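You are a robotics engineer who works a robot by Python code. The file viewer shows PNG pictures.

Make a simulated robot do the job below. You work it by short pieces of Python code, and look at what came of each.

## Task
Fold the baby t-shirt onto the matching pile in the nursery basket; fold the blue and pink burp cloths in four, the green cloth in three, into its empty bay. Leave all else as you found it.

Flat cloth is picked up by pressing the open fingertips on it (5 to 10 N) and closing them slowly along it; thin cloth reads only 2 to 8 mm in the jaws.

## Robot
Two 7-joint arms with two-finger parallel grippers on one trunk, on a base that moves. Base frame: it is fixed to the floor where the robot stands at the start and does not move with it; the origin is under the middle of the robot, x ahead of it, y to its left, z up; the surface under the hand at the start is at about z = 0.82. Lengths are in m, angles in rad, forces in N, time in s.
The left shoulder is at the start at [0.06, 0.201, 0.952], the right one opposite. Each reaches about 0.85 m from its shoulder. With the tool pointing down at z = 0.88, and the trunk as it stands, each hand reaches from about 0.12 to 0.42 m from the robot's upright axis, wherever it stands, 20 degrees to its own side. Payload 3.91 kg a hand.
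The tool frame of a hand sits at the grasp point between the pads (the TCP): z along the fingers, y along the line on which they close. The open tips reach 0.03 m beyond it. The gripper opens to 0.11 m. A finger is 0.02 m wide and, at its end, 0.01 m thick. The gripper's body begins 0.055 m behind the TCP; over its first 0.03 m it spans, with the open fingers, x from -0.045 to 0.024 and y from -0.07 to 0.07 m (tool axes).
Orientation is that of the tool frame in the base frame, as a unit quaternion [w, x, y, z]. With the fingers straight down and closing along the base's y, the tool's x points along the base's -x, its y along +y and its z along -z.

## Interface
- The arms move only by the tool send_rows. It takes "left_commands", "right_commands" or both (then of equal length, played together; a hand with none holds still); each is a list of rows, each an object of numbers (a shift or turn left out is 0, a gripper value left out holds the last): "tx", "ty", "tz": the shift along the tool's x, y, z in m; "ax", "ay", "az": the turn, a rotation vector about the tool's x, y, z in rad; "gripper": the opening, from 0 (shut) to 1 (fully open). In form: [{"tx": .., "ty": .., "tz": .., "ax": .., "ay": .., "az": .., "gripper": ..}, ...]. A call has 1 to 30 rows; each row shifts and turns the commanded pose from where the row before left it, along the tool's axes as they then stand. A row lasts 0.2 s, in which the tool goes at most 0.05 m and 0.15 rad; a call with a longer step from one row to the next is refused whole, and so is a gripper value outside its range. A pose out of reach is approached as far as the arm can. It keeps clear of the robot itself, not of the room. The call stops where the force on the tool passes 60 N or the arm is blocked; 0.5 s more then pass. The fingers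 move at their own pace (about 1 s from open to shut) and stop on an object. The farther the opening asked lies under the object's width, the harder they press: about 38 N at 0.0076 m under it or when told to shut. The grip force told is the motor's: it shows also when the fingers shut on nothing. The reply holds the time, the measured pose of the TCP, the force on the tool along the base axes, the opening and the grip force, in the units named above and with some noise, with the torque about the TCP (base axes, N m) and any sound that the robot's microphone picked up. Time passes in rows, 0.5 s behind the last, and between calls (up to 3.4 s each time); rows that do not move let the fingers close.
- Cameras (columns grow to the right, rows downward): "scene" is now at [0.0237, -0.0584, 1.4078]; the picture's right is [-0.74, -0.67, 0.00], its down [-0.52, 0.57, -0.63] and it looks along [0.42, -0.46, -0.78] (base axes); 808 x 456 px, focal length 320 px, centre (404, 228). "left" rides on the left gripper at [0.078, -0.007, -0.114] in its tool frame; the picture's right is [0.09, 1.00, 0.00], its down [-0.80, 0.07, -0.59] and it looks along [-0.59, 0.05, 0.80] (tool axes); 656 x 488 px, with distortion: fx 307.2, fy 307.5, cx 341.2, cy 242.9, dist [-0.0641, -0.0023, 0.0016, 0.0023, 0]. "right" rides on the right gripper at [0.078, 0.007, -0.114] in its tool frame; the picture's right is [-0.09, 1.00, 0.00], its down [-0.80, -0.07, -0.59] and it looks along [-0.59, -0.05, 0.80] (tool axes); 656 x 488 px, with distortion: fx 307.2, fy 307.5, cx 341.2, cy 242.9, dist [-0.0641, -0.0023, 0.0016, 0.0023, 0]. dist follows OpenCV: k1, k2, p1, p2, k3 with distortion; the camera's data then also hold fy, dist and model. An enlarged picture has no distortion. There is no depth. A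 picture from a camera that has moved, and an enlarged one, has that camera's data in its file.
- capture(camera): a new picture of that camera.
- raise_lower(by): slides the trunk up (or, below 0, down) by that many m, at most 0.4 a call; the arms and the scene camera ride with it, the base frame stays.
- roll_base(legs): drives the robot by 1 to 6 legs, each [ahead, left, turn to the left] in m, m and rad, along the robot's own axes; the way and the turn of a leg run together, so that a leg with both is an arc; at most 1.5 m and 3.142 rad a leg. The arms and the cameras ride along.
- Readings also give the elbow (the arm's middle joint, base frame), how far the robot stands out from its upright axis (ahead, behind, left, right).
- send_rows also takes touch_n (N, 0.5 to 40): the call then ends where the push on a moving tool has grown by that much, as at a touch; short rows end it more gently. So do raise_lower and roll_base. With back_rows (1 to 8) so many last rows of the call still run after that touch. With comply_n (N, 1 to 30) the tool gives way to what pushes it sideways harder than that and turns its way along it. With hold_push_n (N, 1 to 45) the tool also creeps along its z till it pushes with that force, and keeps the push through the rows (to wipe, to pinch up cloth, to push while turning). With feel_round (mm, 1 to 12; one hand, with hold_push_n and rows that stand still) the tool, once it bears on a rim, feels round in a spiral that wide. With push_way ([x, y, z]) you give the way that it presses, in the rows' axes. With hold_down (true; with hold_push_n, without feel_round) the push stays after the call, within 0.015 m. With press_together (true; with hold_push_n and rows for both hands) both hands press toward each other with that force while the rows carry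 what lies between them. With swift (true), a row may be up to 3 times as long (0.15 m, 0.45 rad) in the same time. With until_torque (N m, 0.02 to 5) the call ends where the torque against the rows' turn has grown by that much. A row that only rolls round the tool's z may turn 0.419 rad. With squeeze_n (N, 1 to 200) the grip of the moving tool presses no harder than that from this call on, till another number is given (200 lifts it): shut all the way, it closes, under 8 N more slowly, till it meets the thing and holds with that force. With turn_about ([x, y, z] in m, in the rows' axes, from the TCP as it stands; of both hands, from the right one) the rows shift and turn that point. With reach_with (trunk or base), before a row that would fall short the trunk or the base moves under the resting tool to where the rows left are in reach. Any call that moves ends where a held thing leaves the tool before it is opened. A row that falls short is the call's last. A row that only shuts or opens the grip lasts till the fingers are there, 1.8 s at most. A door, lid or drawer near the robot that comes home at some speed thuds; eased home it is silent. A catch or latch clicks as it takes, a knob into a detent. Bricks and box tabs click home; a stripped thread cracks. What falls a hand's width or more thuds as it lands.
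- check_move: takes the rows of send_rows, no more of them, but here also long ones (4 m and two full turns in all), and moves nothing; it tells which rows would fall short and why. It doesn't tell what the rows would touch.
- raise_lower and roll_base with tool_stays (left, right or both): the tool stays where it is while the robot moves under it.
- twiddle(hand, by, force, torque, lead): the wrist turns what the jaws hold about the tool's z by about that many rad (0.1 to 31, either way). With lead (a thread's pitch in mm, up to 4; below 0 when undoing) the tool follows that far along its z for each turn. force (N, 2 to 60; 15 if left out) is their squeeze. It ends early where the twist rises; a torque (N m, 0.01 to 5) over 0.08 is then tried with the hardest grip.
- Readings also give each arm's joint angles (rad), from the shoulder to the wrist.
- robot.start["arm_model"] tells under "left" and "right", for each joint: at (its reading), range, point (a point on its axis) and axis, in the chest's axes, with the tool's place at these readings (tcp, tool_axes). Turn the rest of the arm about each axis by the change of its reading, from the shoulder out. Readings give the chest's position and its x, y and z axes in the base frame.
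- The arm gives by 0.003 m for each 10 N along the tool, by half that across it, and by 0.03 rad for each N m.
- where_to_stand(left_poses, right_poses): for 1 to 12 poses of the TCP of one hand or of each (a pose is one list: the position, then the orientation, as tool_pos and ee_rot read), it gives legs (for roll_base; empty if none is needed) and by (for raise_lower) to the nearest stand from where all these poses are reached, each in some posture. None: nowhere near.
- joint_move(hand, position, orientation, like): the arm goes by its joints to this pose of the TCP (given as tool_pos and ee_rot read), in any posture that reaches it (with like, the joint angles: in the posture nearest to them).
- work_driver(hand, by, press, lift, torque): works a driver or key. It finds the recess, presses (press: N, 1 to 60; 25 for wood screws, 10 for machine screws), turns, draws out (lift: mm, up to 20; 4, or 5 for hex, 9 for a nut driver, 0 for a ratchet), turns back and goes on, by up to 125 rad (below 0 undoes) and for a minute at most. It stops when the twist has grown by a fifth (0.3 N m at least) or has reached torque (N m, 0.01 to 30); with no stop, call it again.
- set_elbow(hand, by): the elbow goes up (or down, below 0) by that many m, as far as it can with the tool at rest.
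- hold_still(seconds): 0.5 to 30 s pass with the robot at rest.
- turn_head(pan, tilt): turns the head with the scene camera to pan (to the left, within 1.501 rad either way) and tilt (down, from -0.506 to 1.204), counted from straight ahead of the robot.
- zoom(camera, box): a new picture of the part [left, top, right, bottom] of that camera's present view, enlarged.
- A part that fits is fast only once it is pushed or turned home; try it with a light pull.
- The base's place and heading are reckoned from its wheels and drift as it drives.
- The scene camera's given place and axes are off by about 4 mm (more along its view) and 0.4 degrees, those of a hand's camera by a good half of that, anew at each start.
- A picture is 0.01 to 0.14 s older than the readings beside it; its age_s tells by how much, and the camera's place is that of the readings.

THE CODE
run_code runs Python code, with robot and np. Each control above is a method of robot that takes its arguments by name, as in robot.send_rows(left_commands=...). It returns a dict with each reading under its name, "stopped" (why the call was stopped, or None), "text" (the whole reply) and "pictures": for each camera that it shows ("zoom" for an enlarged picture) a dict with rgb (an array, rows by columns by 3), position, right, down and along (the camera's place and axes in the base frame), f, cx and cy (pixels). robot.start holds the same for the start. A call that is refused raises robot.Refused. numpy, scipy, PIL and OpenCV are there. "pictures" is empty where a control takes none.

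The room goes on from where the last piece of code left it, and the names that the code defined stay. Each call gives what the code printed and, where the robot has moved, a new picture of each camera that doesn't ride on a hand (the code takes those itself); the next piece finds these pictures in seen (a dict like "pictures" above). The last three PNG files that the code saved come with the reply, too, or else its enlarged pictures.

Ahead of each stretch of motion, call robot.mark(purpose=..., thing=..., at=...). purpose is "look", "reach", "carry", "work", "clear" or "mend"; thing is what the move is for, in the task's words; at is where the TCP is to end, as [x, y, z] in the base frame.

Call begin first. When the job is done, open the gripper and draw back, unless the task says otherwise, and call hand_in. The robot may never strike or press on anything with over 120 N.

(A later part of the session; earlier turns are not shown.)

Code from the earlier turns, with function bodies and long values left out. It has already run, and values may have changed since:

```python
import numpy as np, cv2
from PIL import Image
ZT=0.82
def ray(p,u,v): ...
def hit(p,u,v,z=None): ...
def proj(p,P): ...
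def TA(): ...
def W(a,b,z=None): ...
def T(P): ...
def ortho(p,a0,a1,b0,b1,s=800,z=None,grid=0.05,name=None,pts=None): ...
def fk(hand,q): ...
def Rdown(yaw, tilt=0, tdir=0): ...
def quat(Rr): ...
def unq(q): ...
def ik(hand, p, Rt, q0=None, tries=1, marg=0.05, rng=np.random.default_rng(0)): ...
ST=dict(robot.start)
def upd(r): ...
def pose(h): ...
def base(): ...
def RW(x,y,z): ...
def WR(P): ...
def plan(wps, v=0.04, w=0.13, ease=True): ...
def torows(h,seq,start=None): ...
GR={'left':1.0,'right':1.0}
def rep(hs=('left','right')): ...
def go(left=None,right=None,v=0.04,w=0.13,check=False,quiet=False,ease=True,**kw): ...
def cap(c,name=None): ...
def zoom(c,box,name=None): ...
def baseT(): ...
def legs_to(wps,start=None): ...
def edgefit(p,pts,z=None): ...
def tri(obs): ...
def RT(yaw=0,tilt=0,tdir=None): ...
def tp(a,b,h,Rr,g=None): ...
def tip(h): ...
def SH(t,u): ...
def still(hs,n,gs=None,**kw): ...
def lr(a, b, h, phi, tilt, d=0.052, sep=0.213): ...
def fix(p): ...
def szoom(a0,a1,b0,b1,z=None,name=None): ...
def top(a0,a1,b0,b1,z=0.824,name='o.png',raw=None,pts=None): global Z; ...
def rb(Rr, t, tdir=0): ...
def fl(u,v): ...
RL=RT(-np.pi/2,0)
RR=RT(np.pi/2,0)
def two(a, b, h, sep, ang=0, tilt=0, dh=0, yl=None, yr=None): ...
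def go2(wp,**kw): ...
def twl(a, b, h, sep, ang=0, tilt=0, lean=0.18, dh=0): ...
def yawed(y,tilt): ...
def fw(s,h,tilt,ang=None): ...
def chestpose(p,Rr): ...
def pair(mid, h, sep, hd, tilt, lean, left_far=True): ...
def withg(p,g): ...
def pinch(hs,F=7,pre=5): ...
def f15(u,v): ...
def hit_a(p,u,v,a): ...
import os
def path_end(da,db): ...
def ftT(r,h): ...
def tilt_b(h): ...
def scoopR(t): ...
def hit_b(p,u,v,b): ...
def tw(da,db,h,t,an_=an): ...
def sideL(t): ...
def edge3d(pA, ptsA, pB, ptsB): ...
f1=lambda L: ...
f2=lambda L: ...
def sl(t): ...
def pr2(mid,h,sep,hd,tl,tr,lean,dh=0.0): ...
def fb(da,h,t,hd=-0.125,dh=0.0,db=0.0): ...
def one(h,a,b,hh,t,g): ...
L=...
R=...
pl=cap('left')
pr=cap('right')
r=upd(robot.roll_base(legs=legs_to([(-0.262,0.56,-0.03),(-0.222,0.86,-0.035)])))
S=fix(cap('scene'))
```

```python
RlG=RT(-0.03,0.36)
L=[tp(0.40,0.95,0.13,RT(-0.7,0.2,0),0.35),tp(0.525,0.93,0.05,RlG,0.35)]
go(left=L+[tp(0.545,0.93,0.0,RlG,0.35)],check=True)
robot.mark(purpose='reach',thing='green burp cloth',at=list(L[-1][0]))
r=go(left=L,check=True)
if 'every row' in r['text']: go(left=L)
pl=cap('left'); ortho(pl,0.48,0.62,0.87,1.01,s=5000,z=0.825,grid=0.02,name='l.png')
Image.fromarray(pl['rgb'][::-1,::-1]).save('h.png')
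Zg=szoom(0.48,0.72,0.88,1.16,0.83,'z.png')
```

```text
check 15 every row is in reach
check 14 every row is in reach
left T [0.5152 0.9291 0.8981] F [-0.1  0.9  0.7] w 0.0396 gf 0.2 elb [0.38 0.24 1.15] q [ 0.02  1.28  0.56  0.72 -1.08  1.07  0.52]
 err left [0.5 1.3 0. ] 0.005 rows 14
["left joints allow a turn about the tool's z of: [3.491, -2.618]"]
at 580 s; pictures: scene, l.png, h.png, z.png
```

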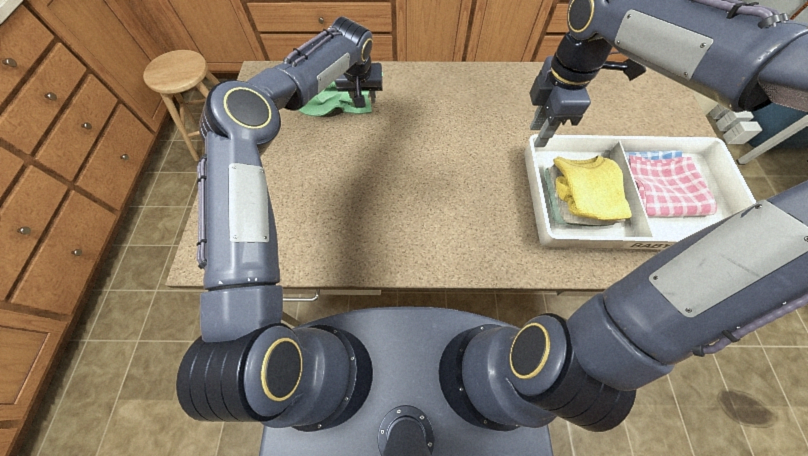

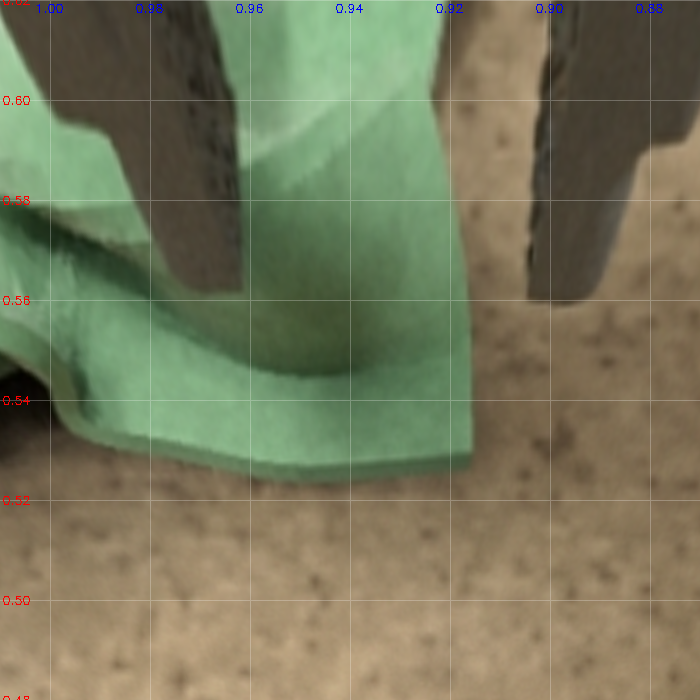

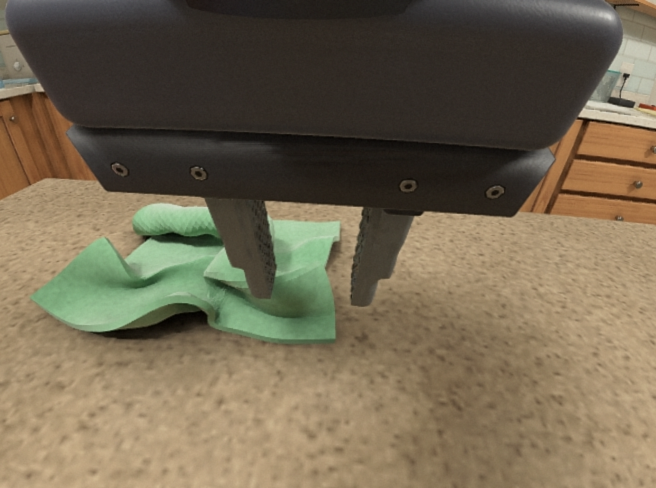

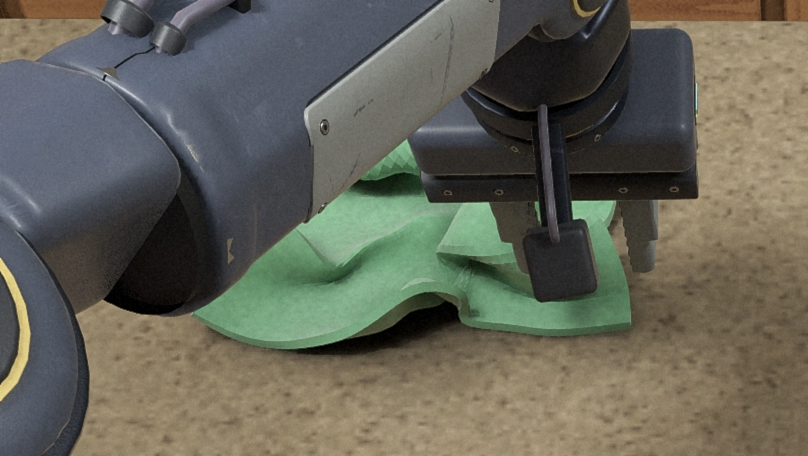

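```python
RlG=rb(RT(-0.03,0.34),0.02,np.pi/2)
robot.mark(purpose='reach',thing='green burp cloth',at=list(tp(0.541,0.932,0.013,RlG)[0]))
go(left=[tp(0.536,0.932,0.03,RlG,0.35),tp(0.5405,0.932,0.013,RlG,0.35)],v=0.02,quiet=True)
Za=zoom('left',[220,80,470,280])
robot.mark(purpose='work',thing='green burp cloth',at=list(tp(0.541,0.932,0.005,RlG)[0]))
pinch(['left'],7,5)
Zl=zoom('left',[220,80,470,280]); Image.fromarray(np.hstack([Za['rgb'][::-1,::-1],Zl['rgb'][::-1,::-1]])).save('h.png')
```

```text
left tip [0.5438 0.9334 0.0094] w 0.0055 gf 26.0 F [-1.8, 0.0, 7.1]
at 585 s; pictures: scene, h.png
```

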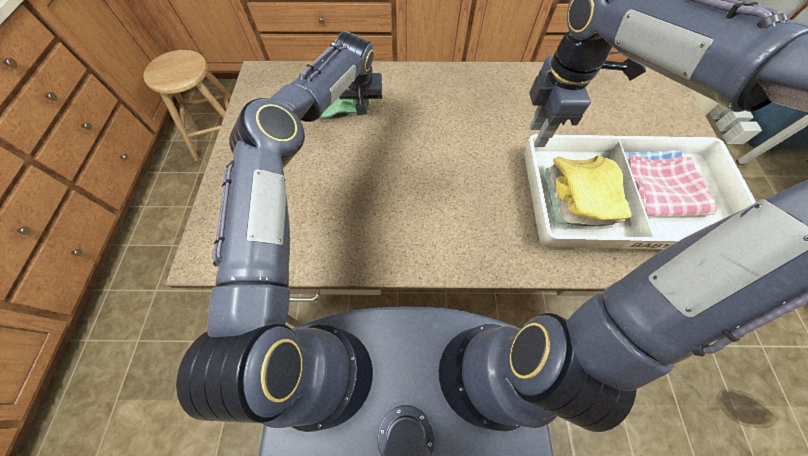

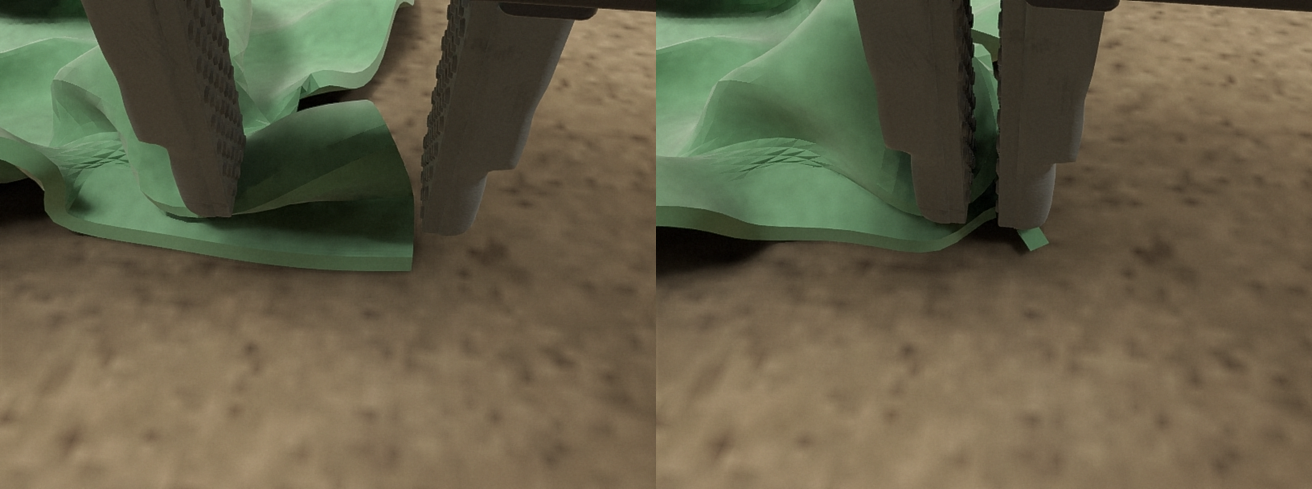

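```python
L=[tp(0.53,0.925,0.04,RlG,0),tp(0.38,0.84,0.045,rb(RT(0.1,0.25),0.02,np.pi/2),0),tp(0.24,0.77,0.04,RT(0.1,0.12),0)]
robot.mark(purpose='carry',thing='green burp cloth',at=list(L[-1][0]))
go(left=L[:1],v=0.02,quiet=True); Za=zoom('left',[180,40,510,300])
print(ST['left_grip_width'])
r=go(left=L[1:],check=True)
if 'every row' in r['text'] and ST['left_grip_width']>0.0015: go(left=L[1:],v=0.035)
pl=cap('left'); Image.fromarray(np.hstack([Za['rgb'][::-1,::-1][:488],pl['rgb'][::-1,::-1]])).save('h.png')
top(0.15,0.6,0.66,1.15,0.826,'t.png')
```

```text
0.004
check 10 every row is in reach
left T [0.236  0.7698 0.89  ] F [-0.7  1.2  0.8] w 0.004 gf 38.4 elb [0.33 0.19 1.25] q [-0.27  1.04  0.52  1.55 -1.    1.03  1.42]
 err left [ 0.1 -0.5  0.2] 0.007 rows 11
["left joints allow a turn about the tool's z of: [4.538, -2.967]"]
at 589 s; pictures: scene, h.png, t.png
```

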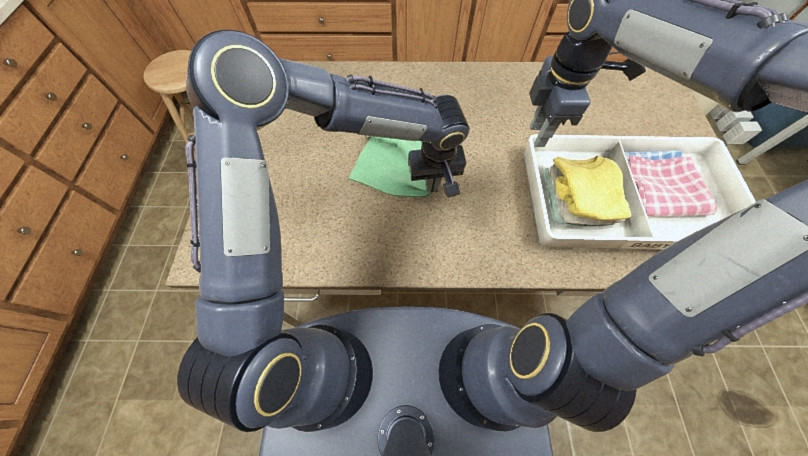

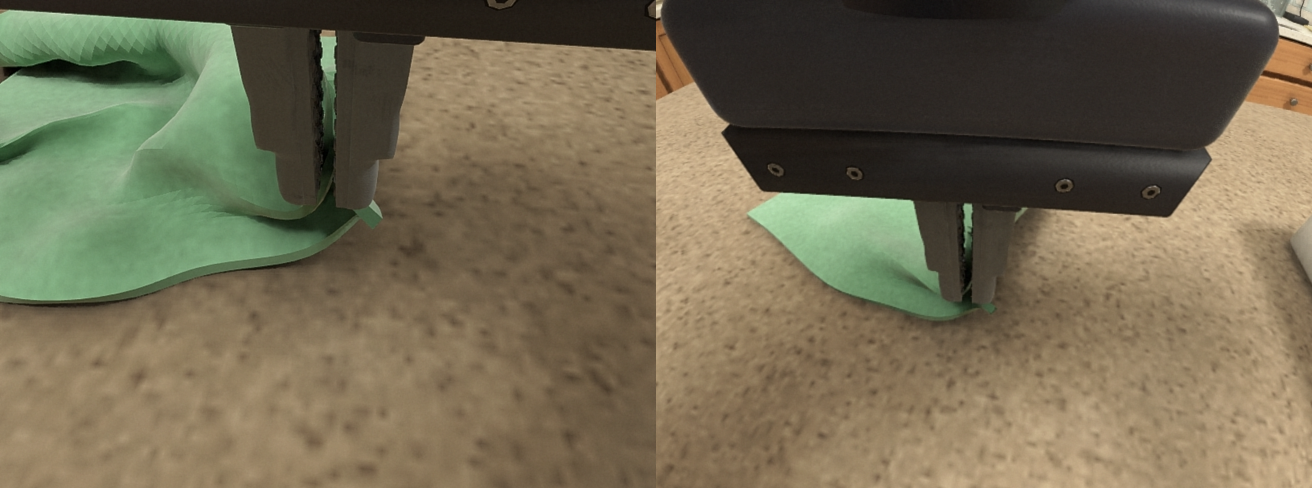

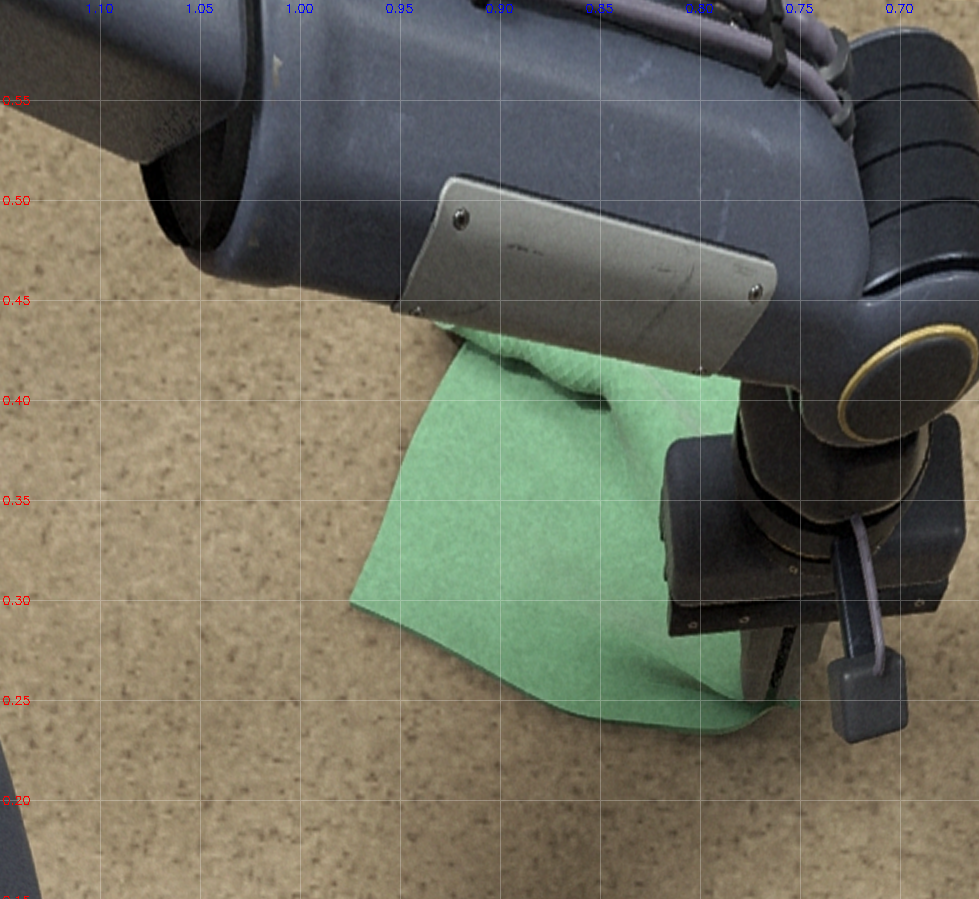

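```python
Rq=RT(0.1,0.08)
robot.mark(purpose='clear',thing='green burp cloth',at=list(tp(0.25,0.77,0.08,Rq)[0]))
go(left=[tp(0.238,0.768,0.014,Rq,0)],v=0.015,quiet=True)
still(['left'],2,gs=[0.15,0.3])
RlC=RT(-np.pi/2-0.38)
L=[tp(0.245,0.772,0.075,Rq,0.3),tp(0.27,0.88,0.09,RT(-0.9),0.32),tp(0.303,0.957,0.045,RlC,0.32)]
R=[tp(0.25,0.58,0.2,RR,0.3),tp(0.25,0.66,0.13,RR,0.32),tp(0.25,0.755,0.06,RR,0.32)]
robot.mark(purpose='reach',thing='green burp cloth',at=list(L[-1][0]))
print(tip('right'))
go2(list(zip(L,R)),v=0.04)
pl=cap('left'); pr=cap('right')
ortho(pl,0.24,0.38,0.89,1.03,s=4000,z=0.824,grid=0.02,name='l.png'); ortho(pr,0.19,0.33,0.70,0.84,s=4000,z=0.824,grid=0.02,name='r.png')
Image.fromarray(np.hstack([np.array(Image.open('l.png'))[:559,:559],np.array(Image.open('r.png'))[:559,:559]])).save('lr.png'); os.remove('l.png'); os.remove('r.png')
Image.fromarray(np.hstack([pl['rgb'][::-1,::-1],pr['rgb'][::-1,::-1]])).save('h.png')
top(0.15,0.55,0.66,1.08,0.826,'t.png')
```

```text
[0.23777427 0.57613626 0.1996012 ]
check 19 every row is in reach
left T [0.3029 0.9578 0.8956] F [-0.5  0.9  0.5] w 0.0361 gf 0.1 elb [0.32 0.36 1.19] q [ 0.36  1.01  0.88  1.55 -1.14  1.27 -1.01]
right T [0.2499 0.7558 0.9101] F [-0.1  0.   0.3] w 0.0352 gf 0.1 elb [ 0.3  -0.28  1.28] q [-0.    0.81  0.45  1.66 -0.79  1.02 -0.75]
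 err left [-0.6 -0.5  0.6] 0.009 rows 19
 err right [-0.6 -0.6  0.1] 0.002 rows 19
["left joints allow a turn about the tool's z of: [2.094, -5.411]", "right joints allow a turn about the tool's z of: [5.061, -2.443]"]
at 596 s; pictures: scene, lr.png, h.png, t.png
```

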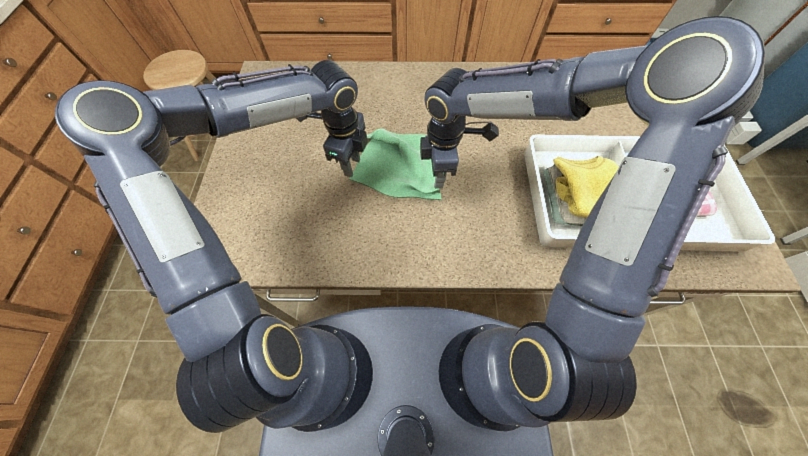

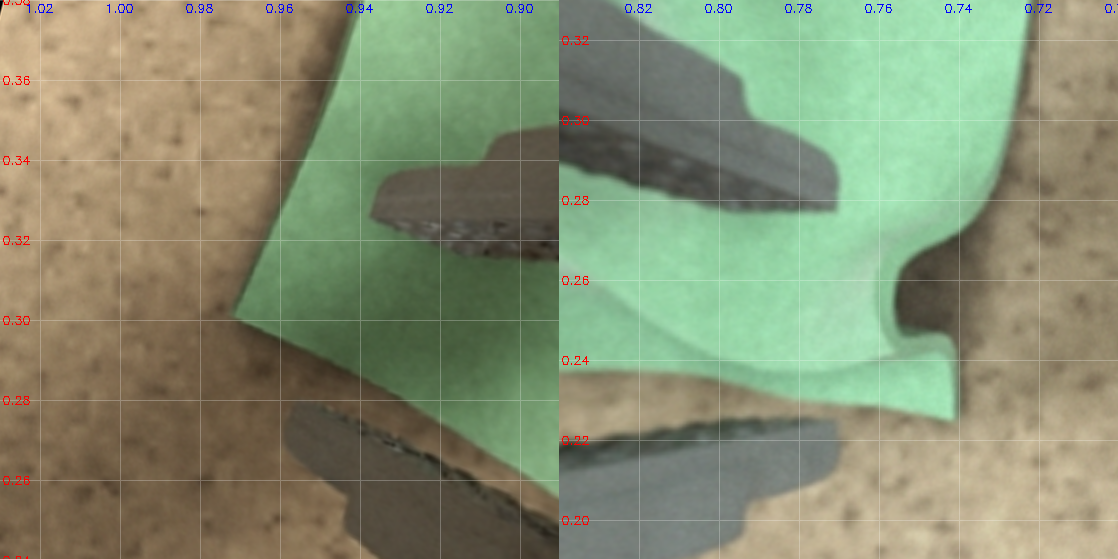

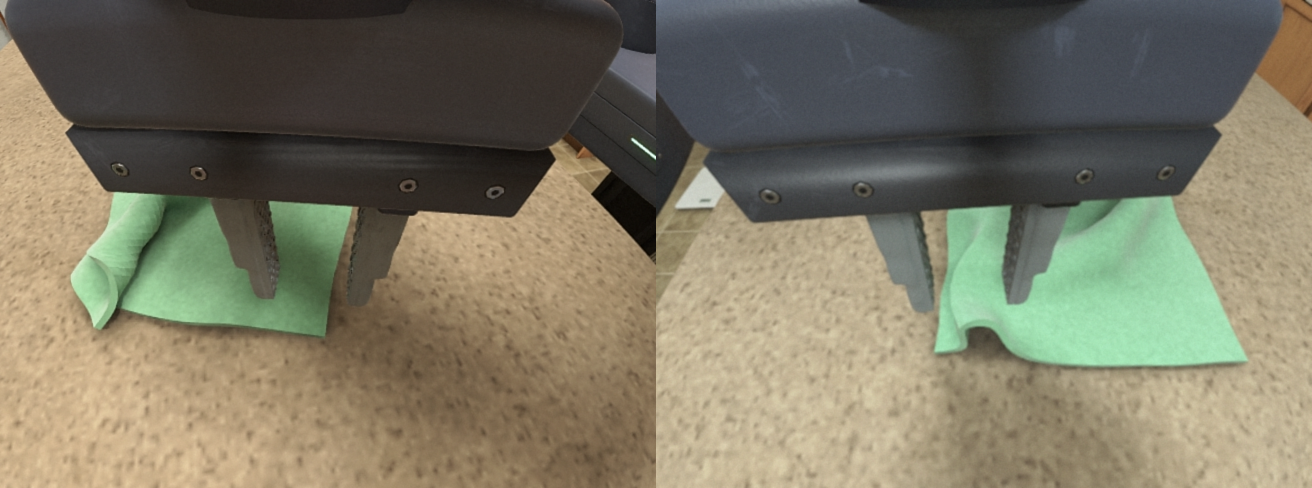

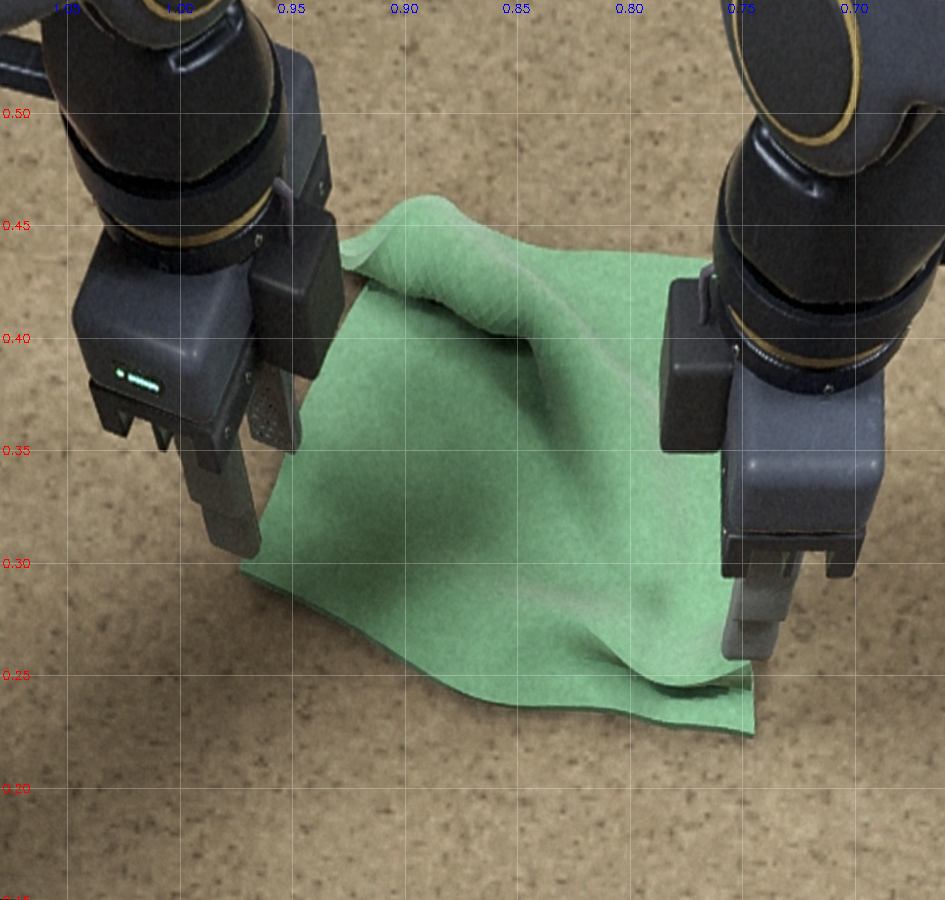

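```python
RlC=RT(-1.99); RrC=rb(RT(1.47),0.12,-0.1)
L=[tp(0.3094,0.9508,0.03,RlC,0.35),tp(0.3094,0.9508,0.011,RlC,0.35)]
R=[tp(0.229,0.757,0.035,RrC,0.0),tp(0.233,0.757,0.009,RrC,0.0)]
robot.mark(purpose='reach',thing='green burp cloth',at=list(L[-1][0]))
go2(list(zip(L,R)),v=0.014,quiet=True)
Za=zoom('right',[200,80,500,300])
robot.mark(purpose='work',thing='green burp cloth',at=list(tp(0.218,0.758,0.004,RrC)[0]))
ey=pose('right')[1].inv().apply(W(-1,0.1,0)-W(0,0,0)); ey/=np.linalg.norm(ey); print(ey.round(2))
gs=[0]*4+[0.1,0.15,0.2,0.25,0.3,0.3]; sh=[0]*4+[0.003,0.003,0.003,0.003,0.002,0.001]
r=upd(robot.send_rows(right_commands=[{'ty':float(np.sign(ey[1])*s_),'gripper':g} for s_,g in zip(sh,gs)],hold_push_n=4)); GR['right']=0.3
print(r['stopped'],tip('right'),ST['right_ft_force'],ST['right_grip_width'])
Zr=zoom('right',[200,80,500,300]); Zl=zoom('left',[200,80,500,300])
Image.fromarray(np.hstack([Zl['rgb'][::-1,::-1],Za['rgb'][::-1,::-1],Zr['rgb'][::-1,::-1]])).save('h.png')
```

```text
check 6 every row is in reach
[-0.    0.99 -0.12]
None [0.22015975 0.75864282 0.0034408 ] [-0.7, 1.5, 3.1] 0.0333
at 601 s; pictures: scene, h.png
```

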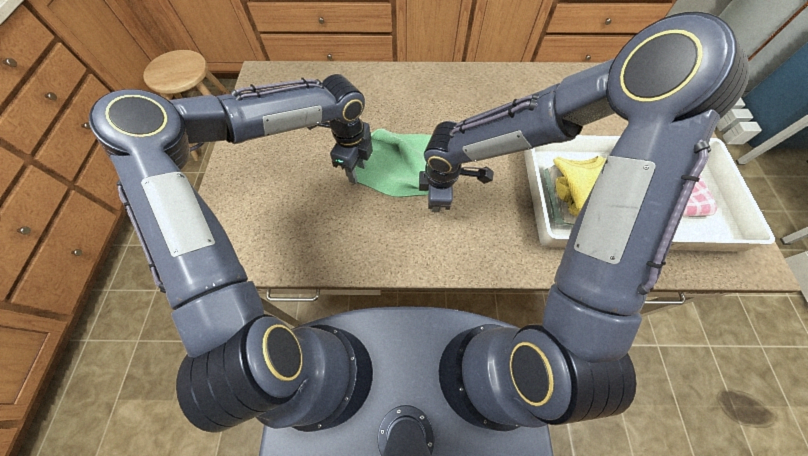

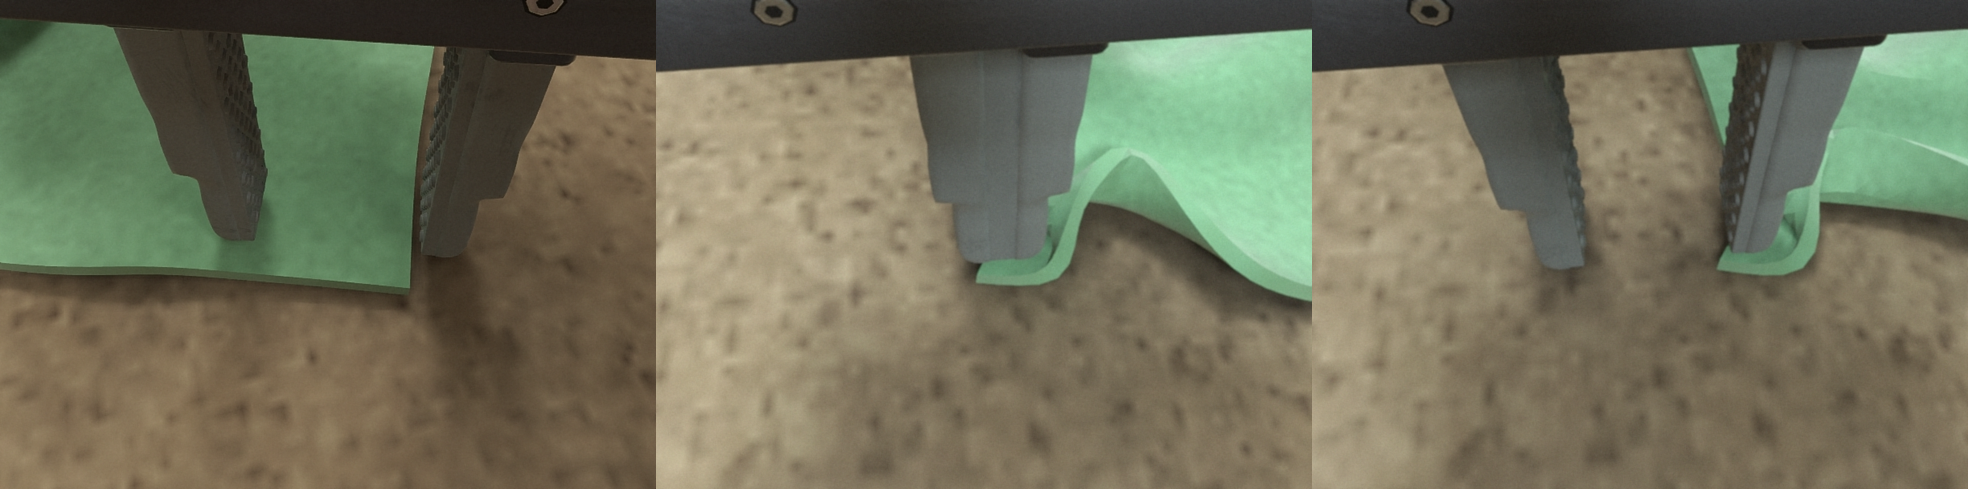

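```python
RrC0=RT(1.47)
robot.mark(purpose='work',thing='green burp cloth',at=list(tp(0.18,0.762,0.004,RrC0)[0]))
go(right=[tp(0.2225,0.7585,0.0035,RrC0,0.3)],v=0.01,quiet=True)
r=upd(robot.send_rows(right_commands=[{'tx':0.0}]*2+[{'ty':0.008}]*5,hold_push_n=4))
print(r['stopped'],tip('right'),ST['right_ft_force'])
t_=tip('right'); go(right=[tp(t_[0],t_[1],0.025,RrC0,0.35),tp(t_[0]+0.024,t_[1]-0.002,0.035,RrC0,0.35)],v=0.02,quiet=True)
pl=cap('left'); pr=cap('right')
ortho(pl,0.24,0.38,0.89,1.03,s=4000,z=0.824,grid=0.02,name='l.png'); ortho(pr,0.15,0.29,0.70,0.84,s=4000,z=0.824,grid=0.02,name='r.png')
Image.fromarray(np.hstack([np.array(Image.open('l.png'))[:559,:559],np.array(Image.open('r.png'))[:559,:559]])).save('lr.png'); os.remove('l.png'); os.remove('r.png')
Zr=zoom('right',[150,40,510,310]); Zl=zoom('left',[150,40,510,310])
Image.fromarray(np.hstack([Zl['rgb'][::-1,::-1],Zr['rgb'][::-1,::-1]])).save('h.png')
```

```text
None [0.18186248 0.76258743 0.00510078] [0.0, 0.2, 0.6]
at 605 s; pictures: scene, lr.png, h.png
```

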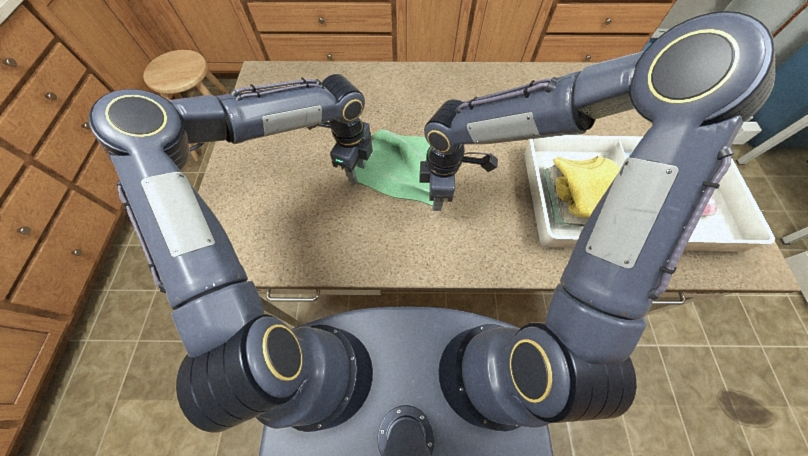

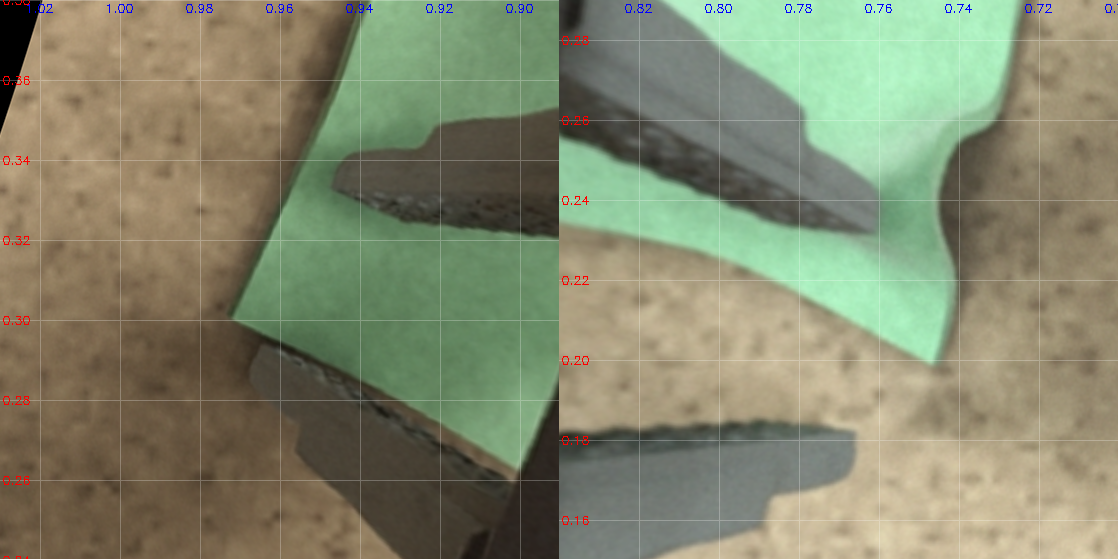

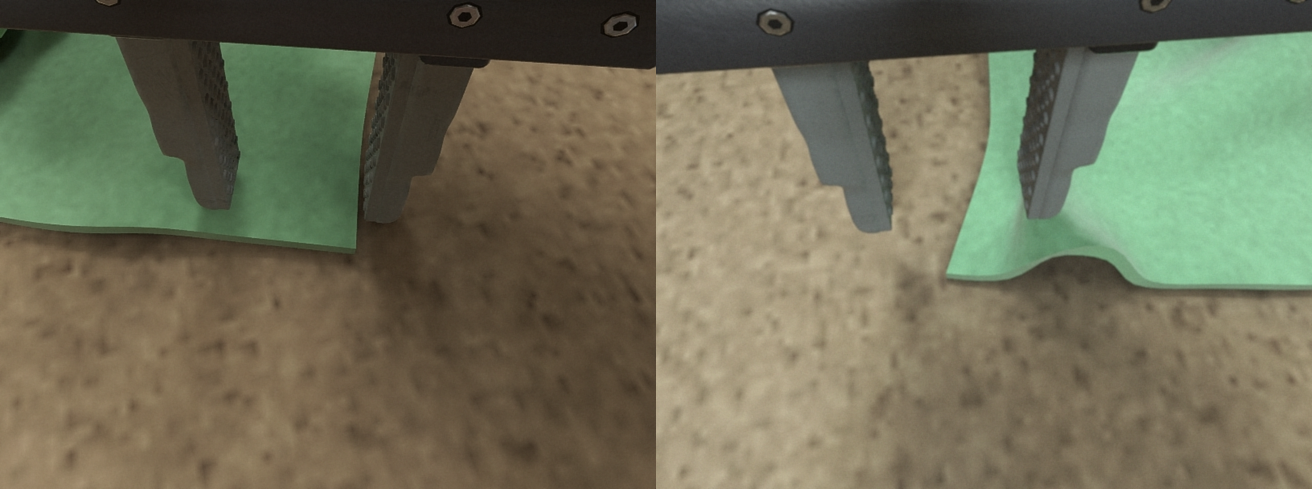

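```python
RrC=RT(1.18)
robot.mark(purpose='reach',thing='green burp cloth',at=list(tp(0.2205,0.756,0.009,RrC)[0]))
go([tp(0.3094,0.9508,0.009,RlC,0.35)],[tp(0.2205,0.756,0.009,RrC,0.35)],v=0.015,quiet=True)
robot.mark(purpose='work',thing='green burp cloth',at=list(pose('left')[0]))
pinch(['left','right'],7,5)
Zr=zoom('right',[200,80,500,300]); Zl=zoom('left',[200,80,500,300])
Image.fromarray(np.hstack([Zl['rgb'][::-1,::-1],Zr['rgb'][::-1,::-1]])).save('h.png')
rep()
```

```text
left tip [0.3101 0.9507 0.0038] w 0.0085 gf 35.6 F [-1.3, 1.9, 6.9]
right tip [0.2213 0.7566 0.0039] w 0.0 gf 20.1 F [-0.8, 0.7, 6.8]
left T [0.3099 0.9508 0.8538] F [-1.3  1.9  6.9] w 0.0085 gf 35.6 elb [0.34 0.35 1.17] q [ 0.35  1.11  0.84  1.51 -1.21  1.22 -1.04]
right T [0.2211 0.7565 0.8539] F [-0.8  0.7  6.8] w 0.0 gf 20.1 elb [ 0.31 -0.26  1.27] q [-0.06  0.85  0.3   1.8  -0.83  0.81 -0.27]
at 614 s; pictures: scene, h.png
```

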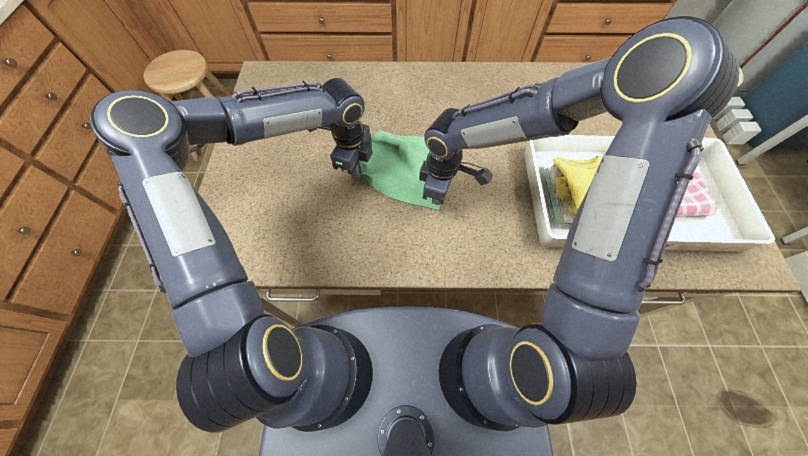

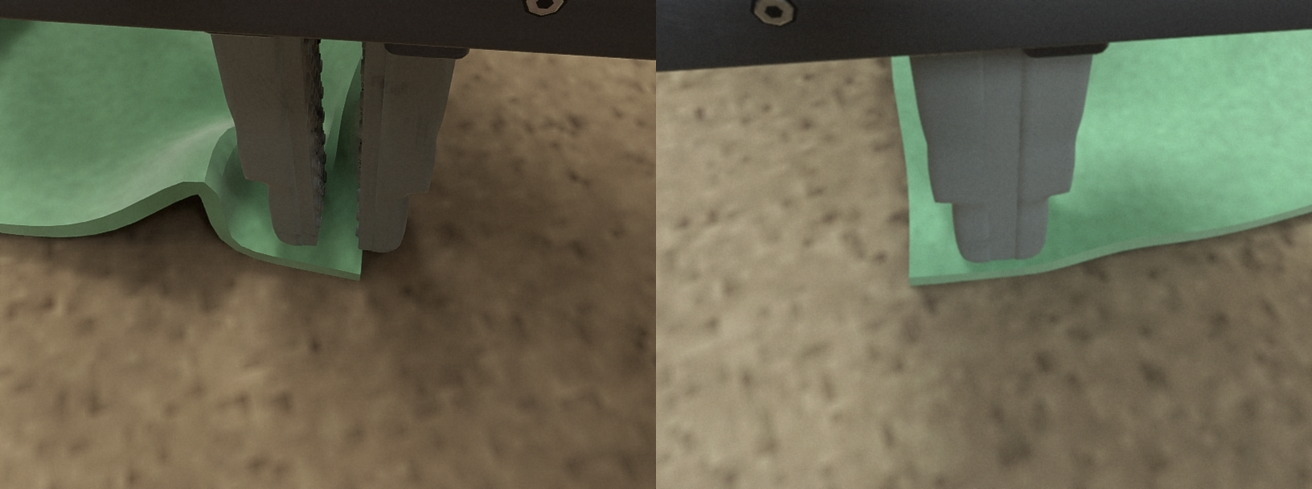

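```python
robot.mark(purpose='mend',thing='green burp cloth',at=list(tp(0.222,0.756,0.03,RrC)[0]))
go([tp(0.3095,0.950,0.012,RlC,0),tp(0.309,0.949,0.028,RlC,0)],[tp(0.2212,0.7565,0.014,RrC,0),tp(0.2205,0.757,0.03,RrC,0.35)],v=0.012)
pl=cap('left'); pr=cap('right')
ortho(pr,0.15,0.29,0.70,0.84,s=4500,z=0.824,grid=0.02,name='r.png')
Zr=zoom('right',[180,60,500,300]); Zl=zoom('left',[180,60,500,300])
Image.fromarray(np.hstack([Zl['rgb'][::-1,::-1],Zr['rgb'][::-1,::-1]])).save('h.png')
szoom(0.26,0.36,0.88,1.0,0.84,'z.png')
```

```text
left T [0.3086 0.949  0.8753] F [-0.1  1.2  0.6] w 0.0079 gf 32.9 elb [0.33 0.35 1.18] q [ 0.34  1.07  0.86  1.51 -1.17  1.26 -1.05]
right T [0.2203 0.7567 0.8776] F [0.2 0.1 0. ] w 0.038 gf 0.0 elb [ 0.3  -0.27  1.28] q [-0.06  0.81  0.33  1.78 -0.78  0.88 -0.32]
 err left [ 0.2 -0.3 -2.7] 0.007 rows 4
 err right [ 0.3  0.  -2.4] 0.008 rows 4
["left joints allow a turn about the tool's z of: [1.92, -5.411]", "right joints allow a turn about the tool's z of: [4.712, -2.967]"]
at 615 s; pictures: scene, r.png, h.png, z.png
```

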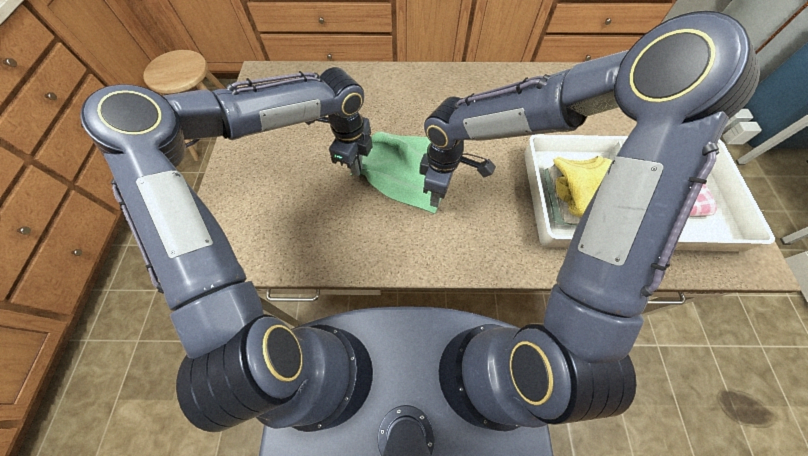

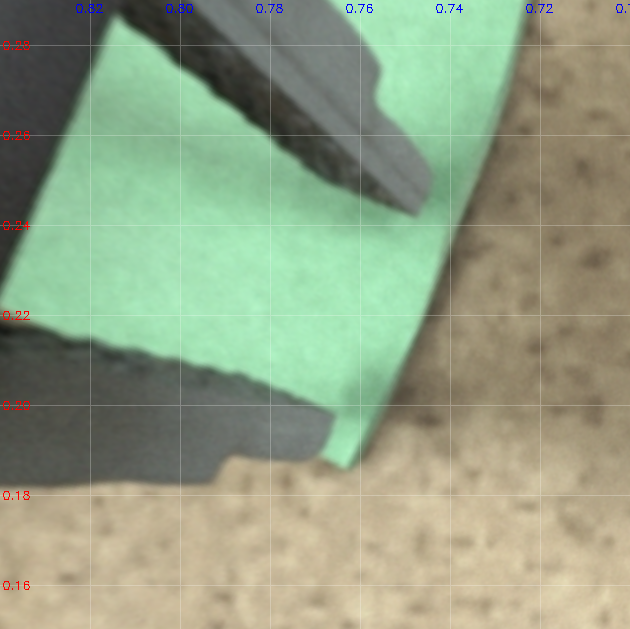

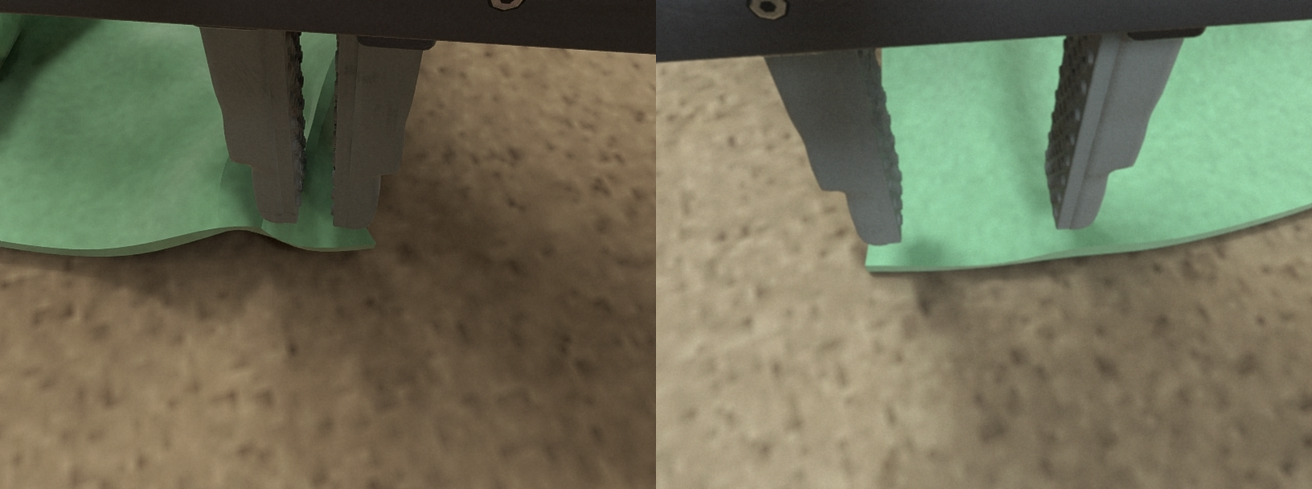

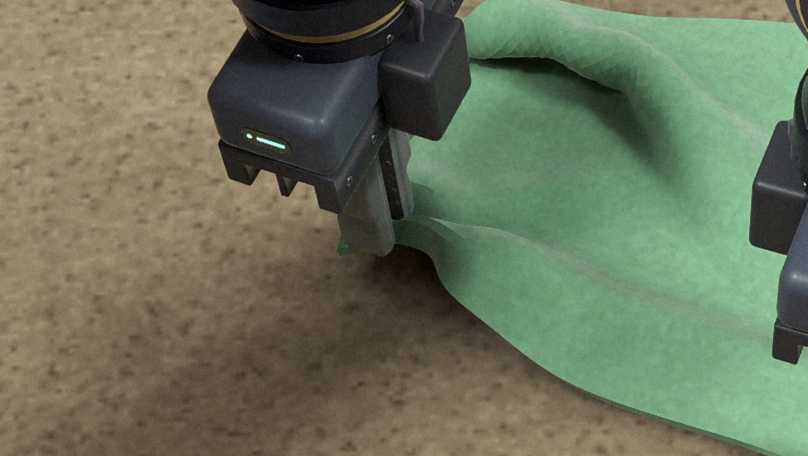

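```python
L=[tp(0.30,0.93,0.10,RT(-1.8),0),tp(0.29,0.90,0.22,RT(-1.3),0),tp(0.28,0.90,0.36,RT(-0.95,0.15,0),0)]
R=[tp(0.20,0.73,0.08,RT(1.3),0.4),tp(0.21,0.68,0.13,RT(1.45,0.3),0.45),tp(0.23,0.67,0.19,RT(np.pi/2,0.7),0.45)]
robot.mark(purpose='carry',thing='green burp cloth',at=list(L[-1][0]))
go2(list(zip(L,R)),v=0.025)
Zh=fix(zoom('scene',[270,0,540,200],'z.png'))
pl=cap('left'); pr=cap('right')
Image.fromarray(np.hstack([pl['rgb'][::-1,::-1],pr['rgb'][::-1,::-1]])).save('h.png')
```

```text
check 15 every row is in reach
left T [0.2755 0.9    1.2085] F [-0.2  1.2  0.3] w 0.0077 gf 32.9 elb [0.25 0.28 1.32] q [-0.07  0.63  0.91  1.11 -0.84  1.77 -0.12]
right T [0.2292 0.6507 1.0324] F [-0.1 -0.7 -0.3] w 0.0501 gf 0.0 elb [ 0.19 -0.41  1.29] q [ 0.74  0.55  0.83  1.64 -0.05  1.14 -1.57]
 err left [-0.  -0.1 -1.2] 0.003 rows 15
 err right [ 0.5 -0.6 -0.5] 0.003 rows 15
["left joints allow a turn about the tool's z of: [2.967, -3.316]", "right joints allow a turn about the tool's z of: [5.061, -2.269]"]
at 621 s; pictures: scene, z.png, h.png
```

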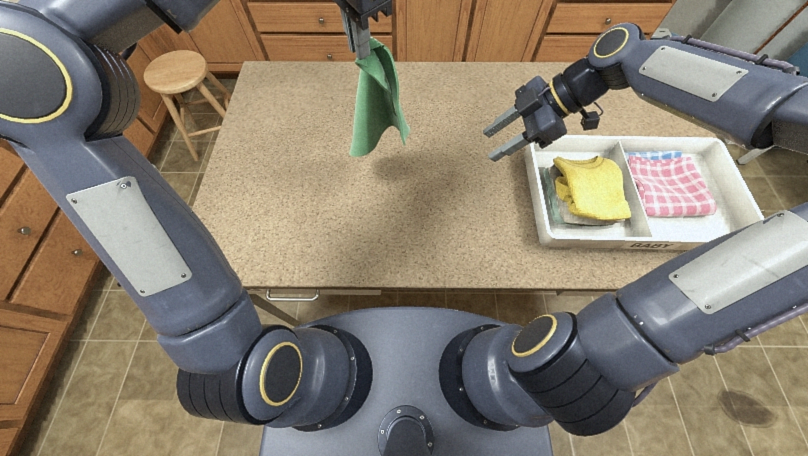

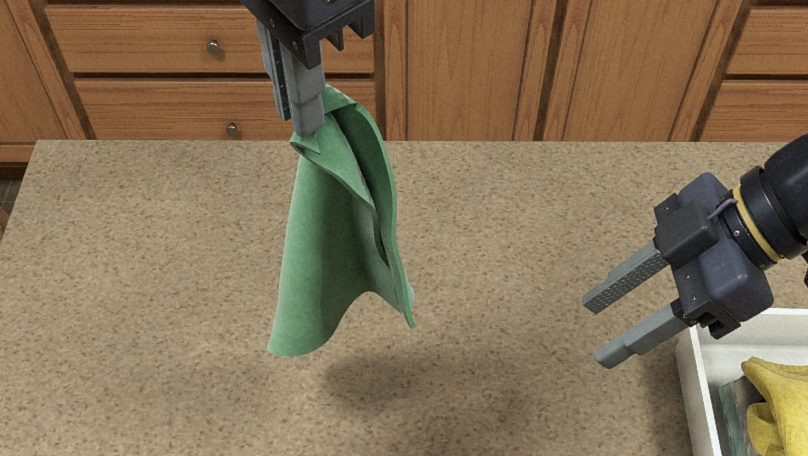

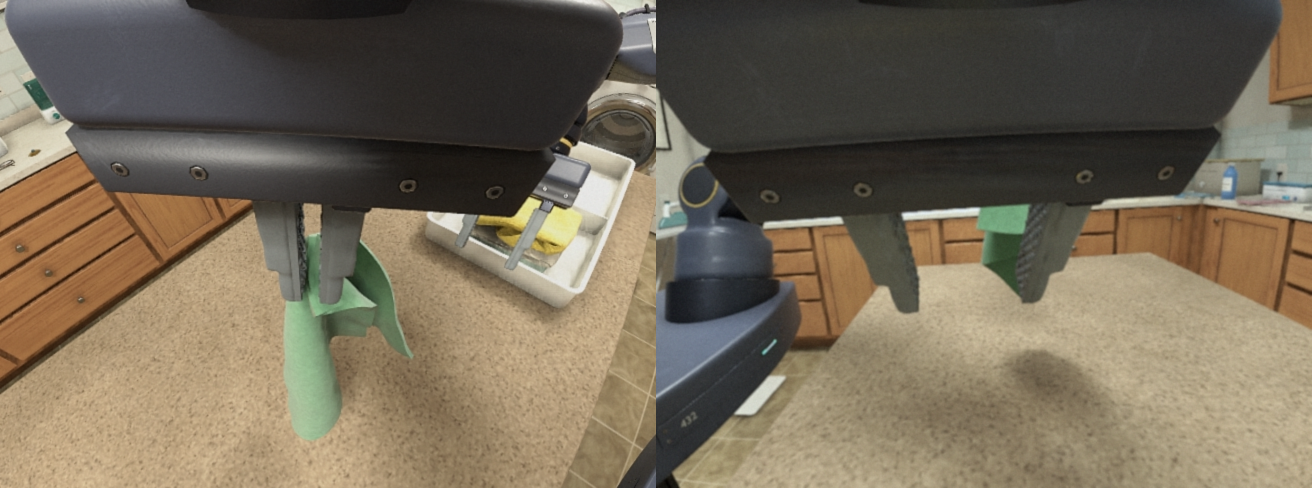

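```python
Za=fix(zoom('scene',[335,25,455,165],'a.png'))
Zl=zoom('left',[200,30,420,270]); Image.fromarray(Zl['rgb'][::-1,::-1]).save('l.png'); print(Zl['rgb'].shape,Za['rgb'].shape)
Zr=zoom('right',[230,170,380,300]); Image.fromarray(Zr['rgb'][::-1,::-1]).save('r.png')
X,e=tri([(pl,655-412,487-358),(Zh,413,327)]); print(T(X)-[0,0,ZT],e)
```

```text
(489, 656, 3) (456, 808, 3)
[0.23881709 0.82924905 0.19155415] [0.0048 0.0048]
at 626 s; pictures: a.png, l.png, r.png
```

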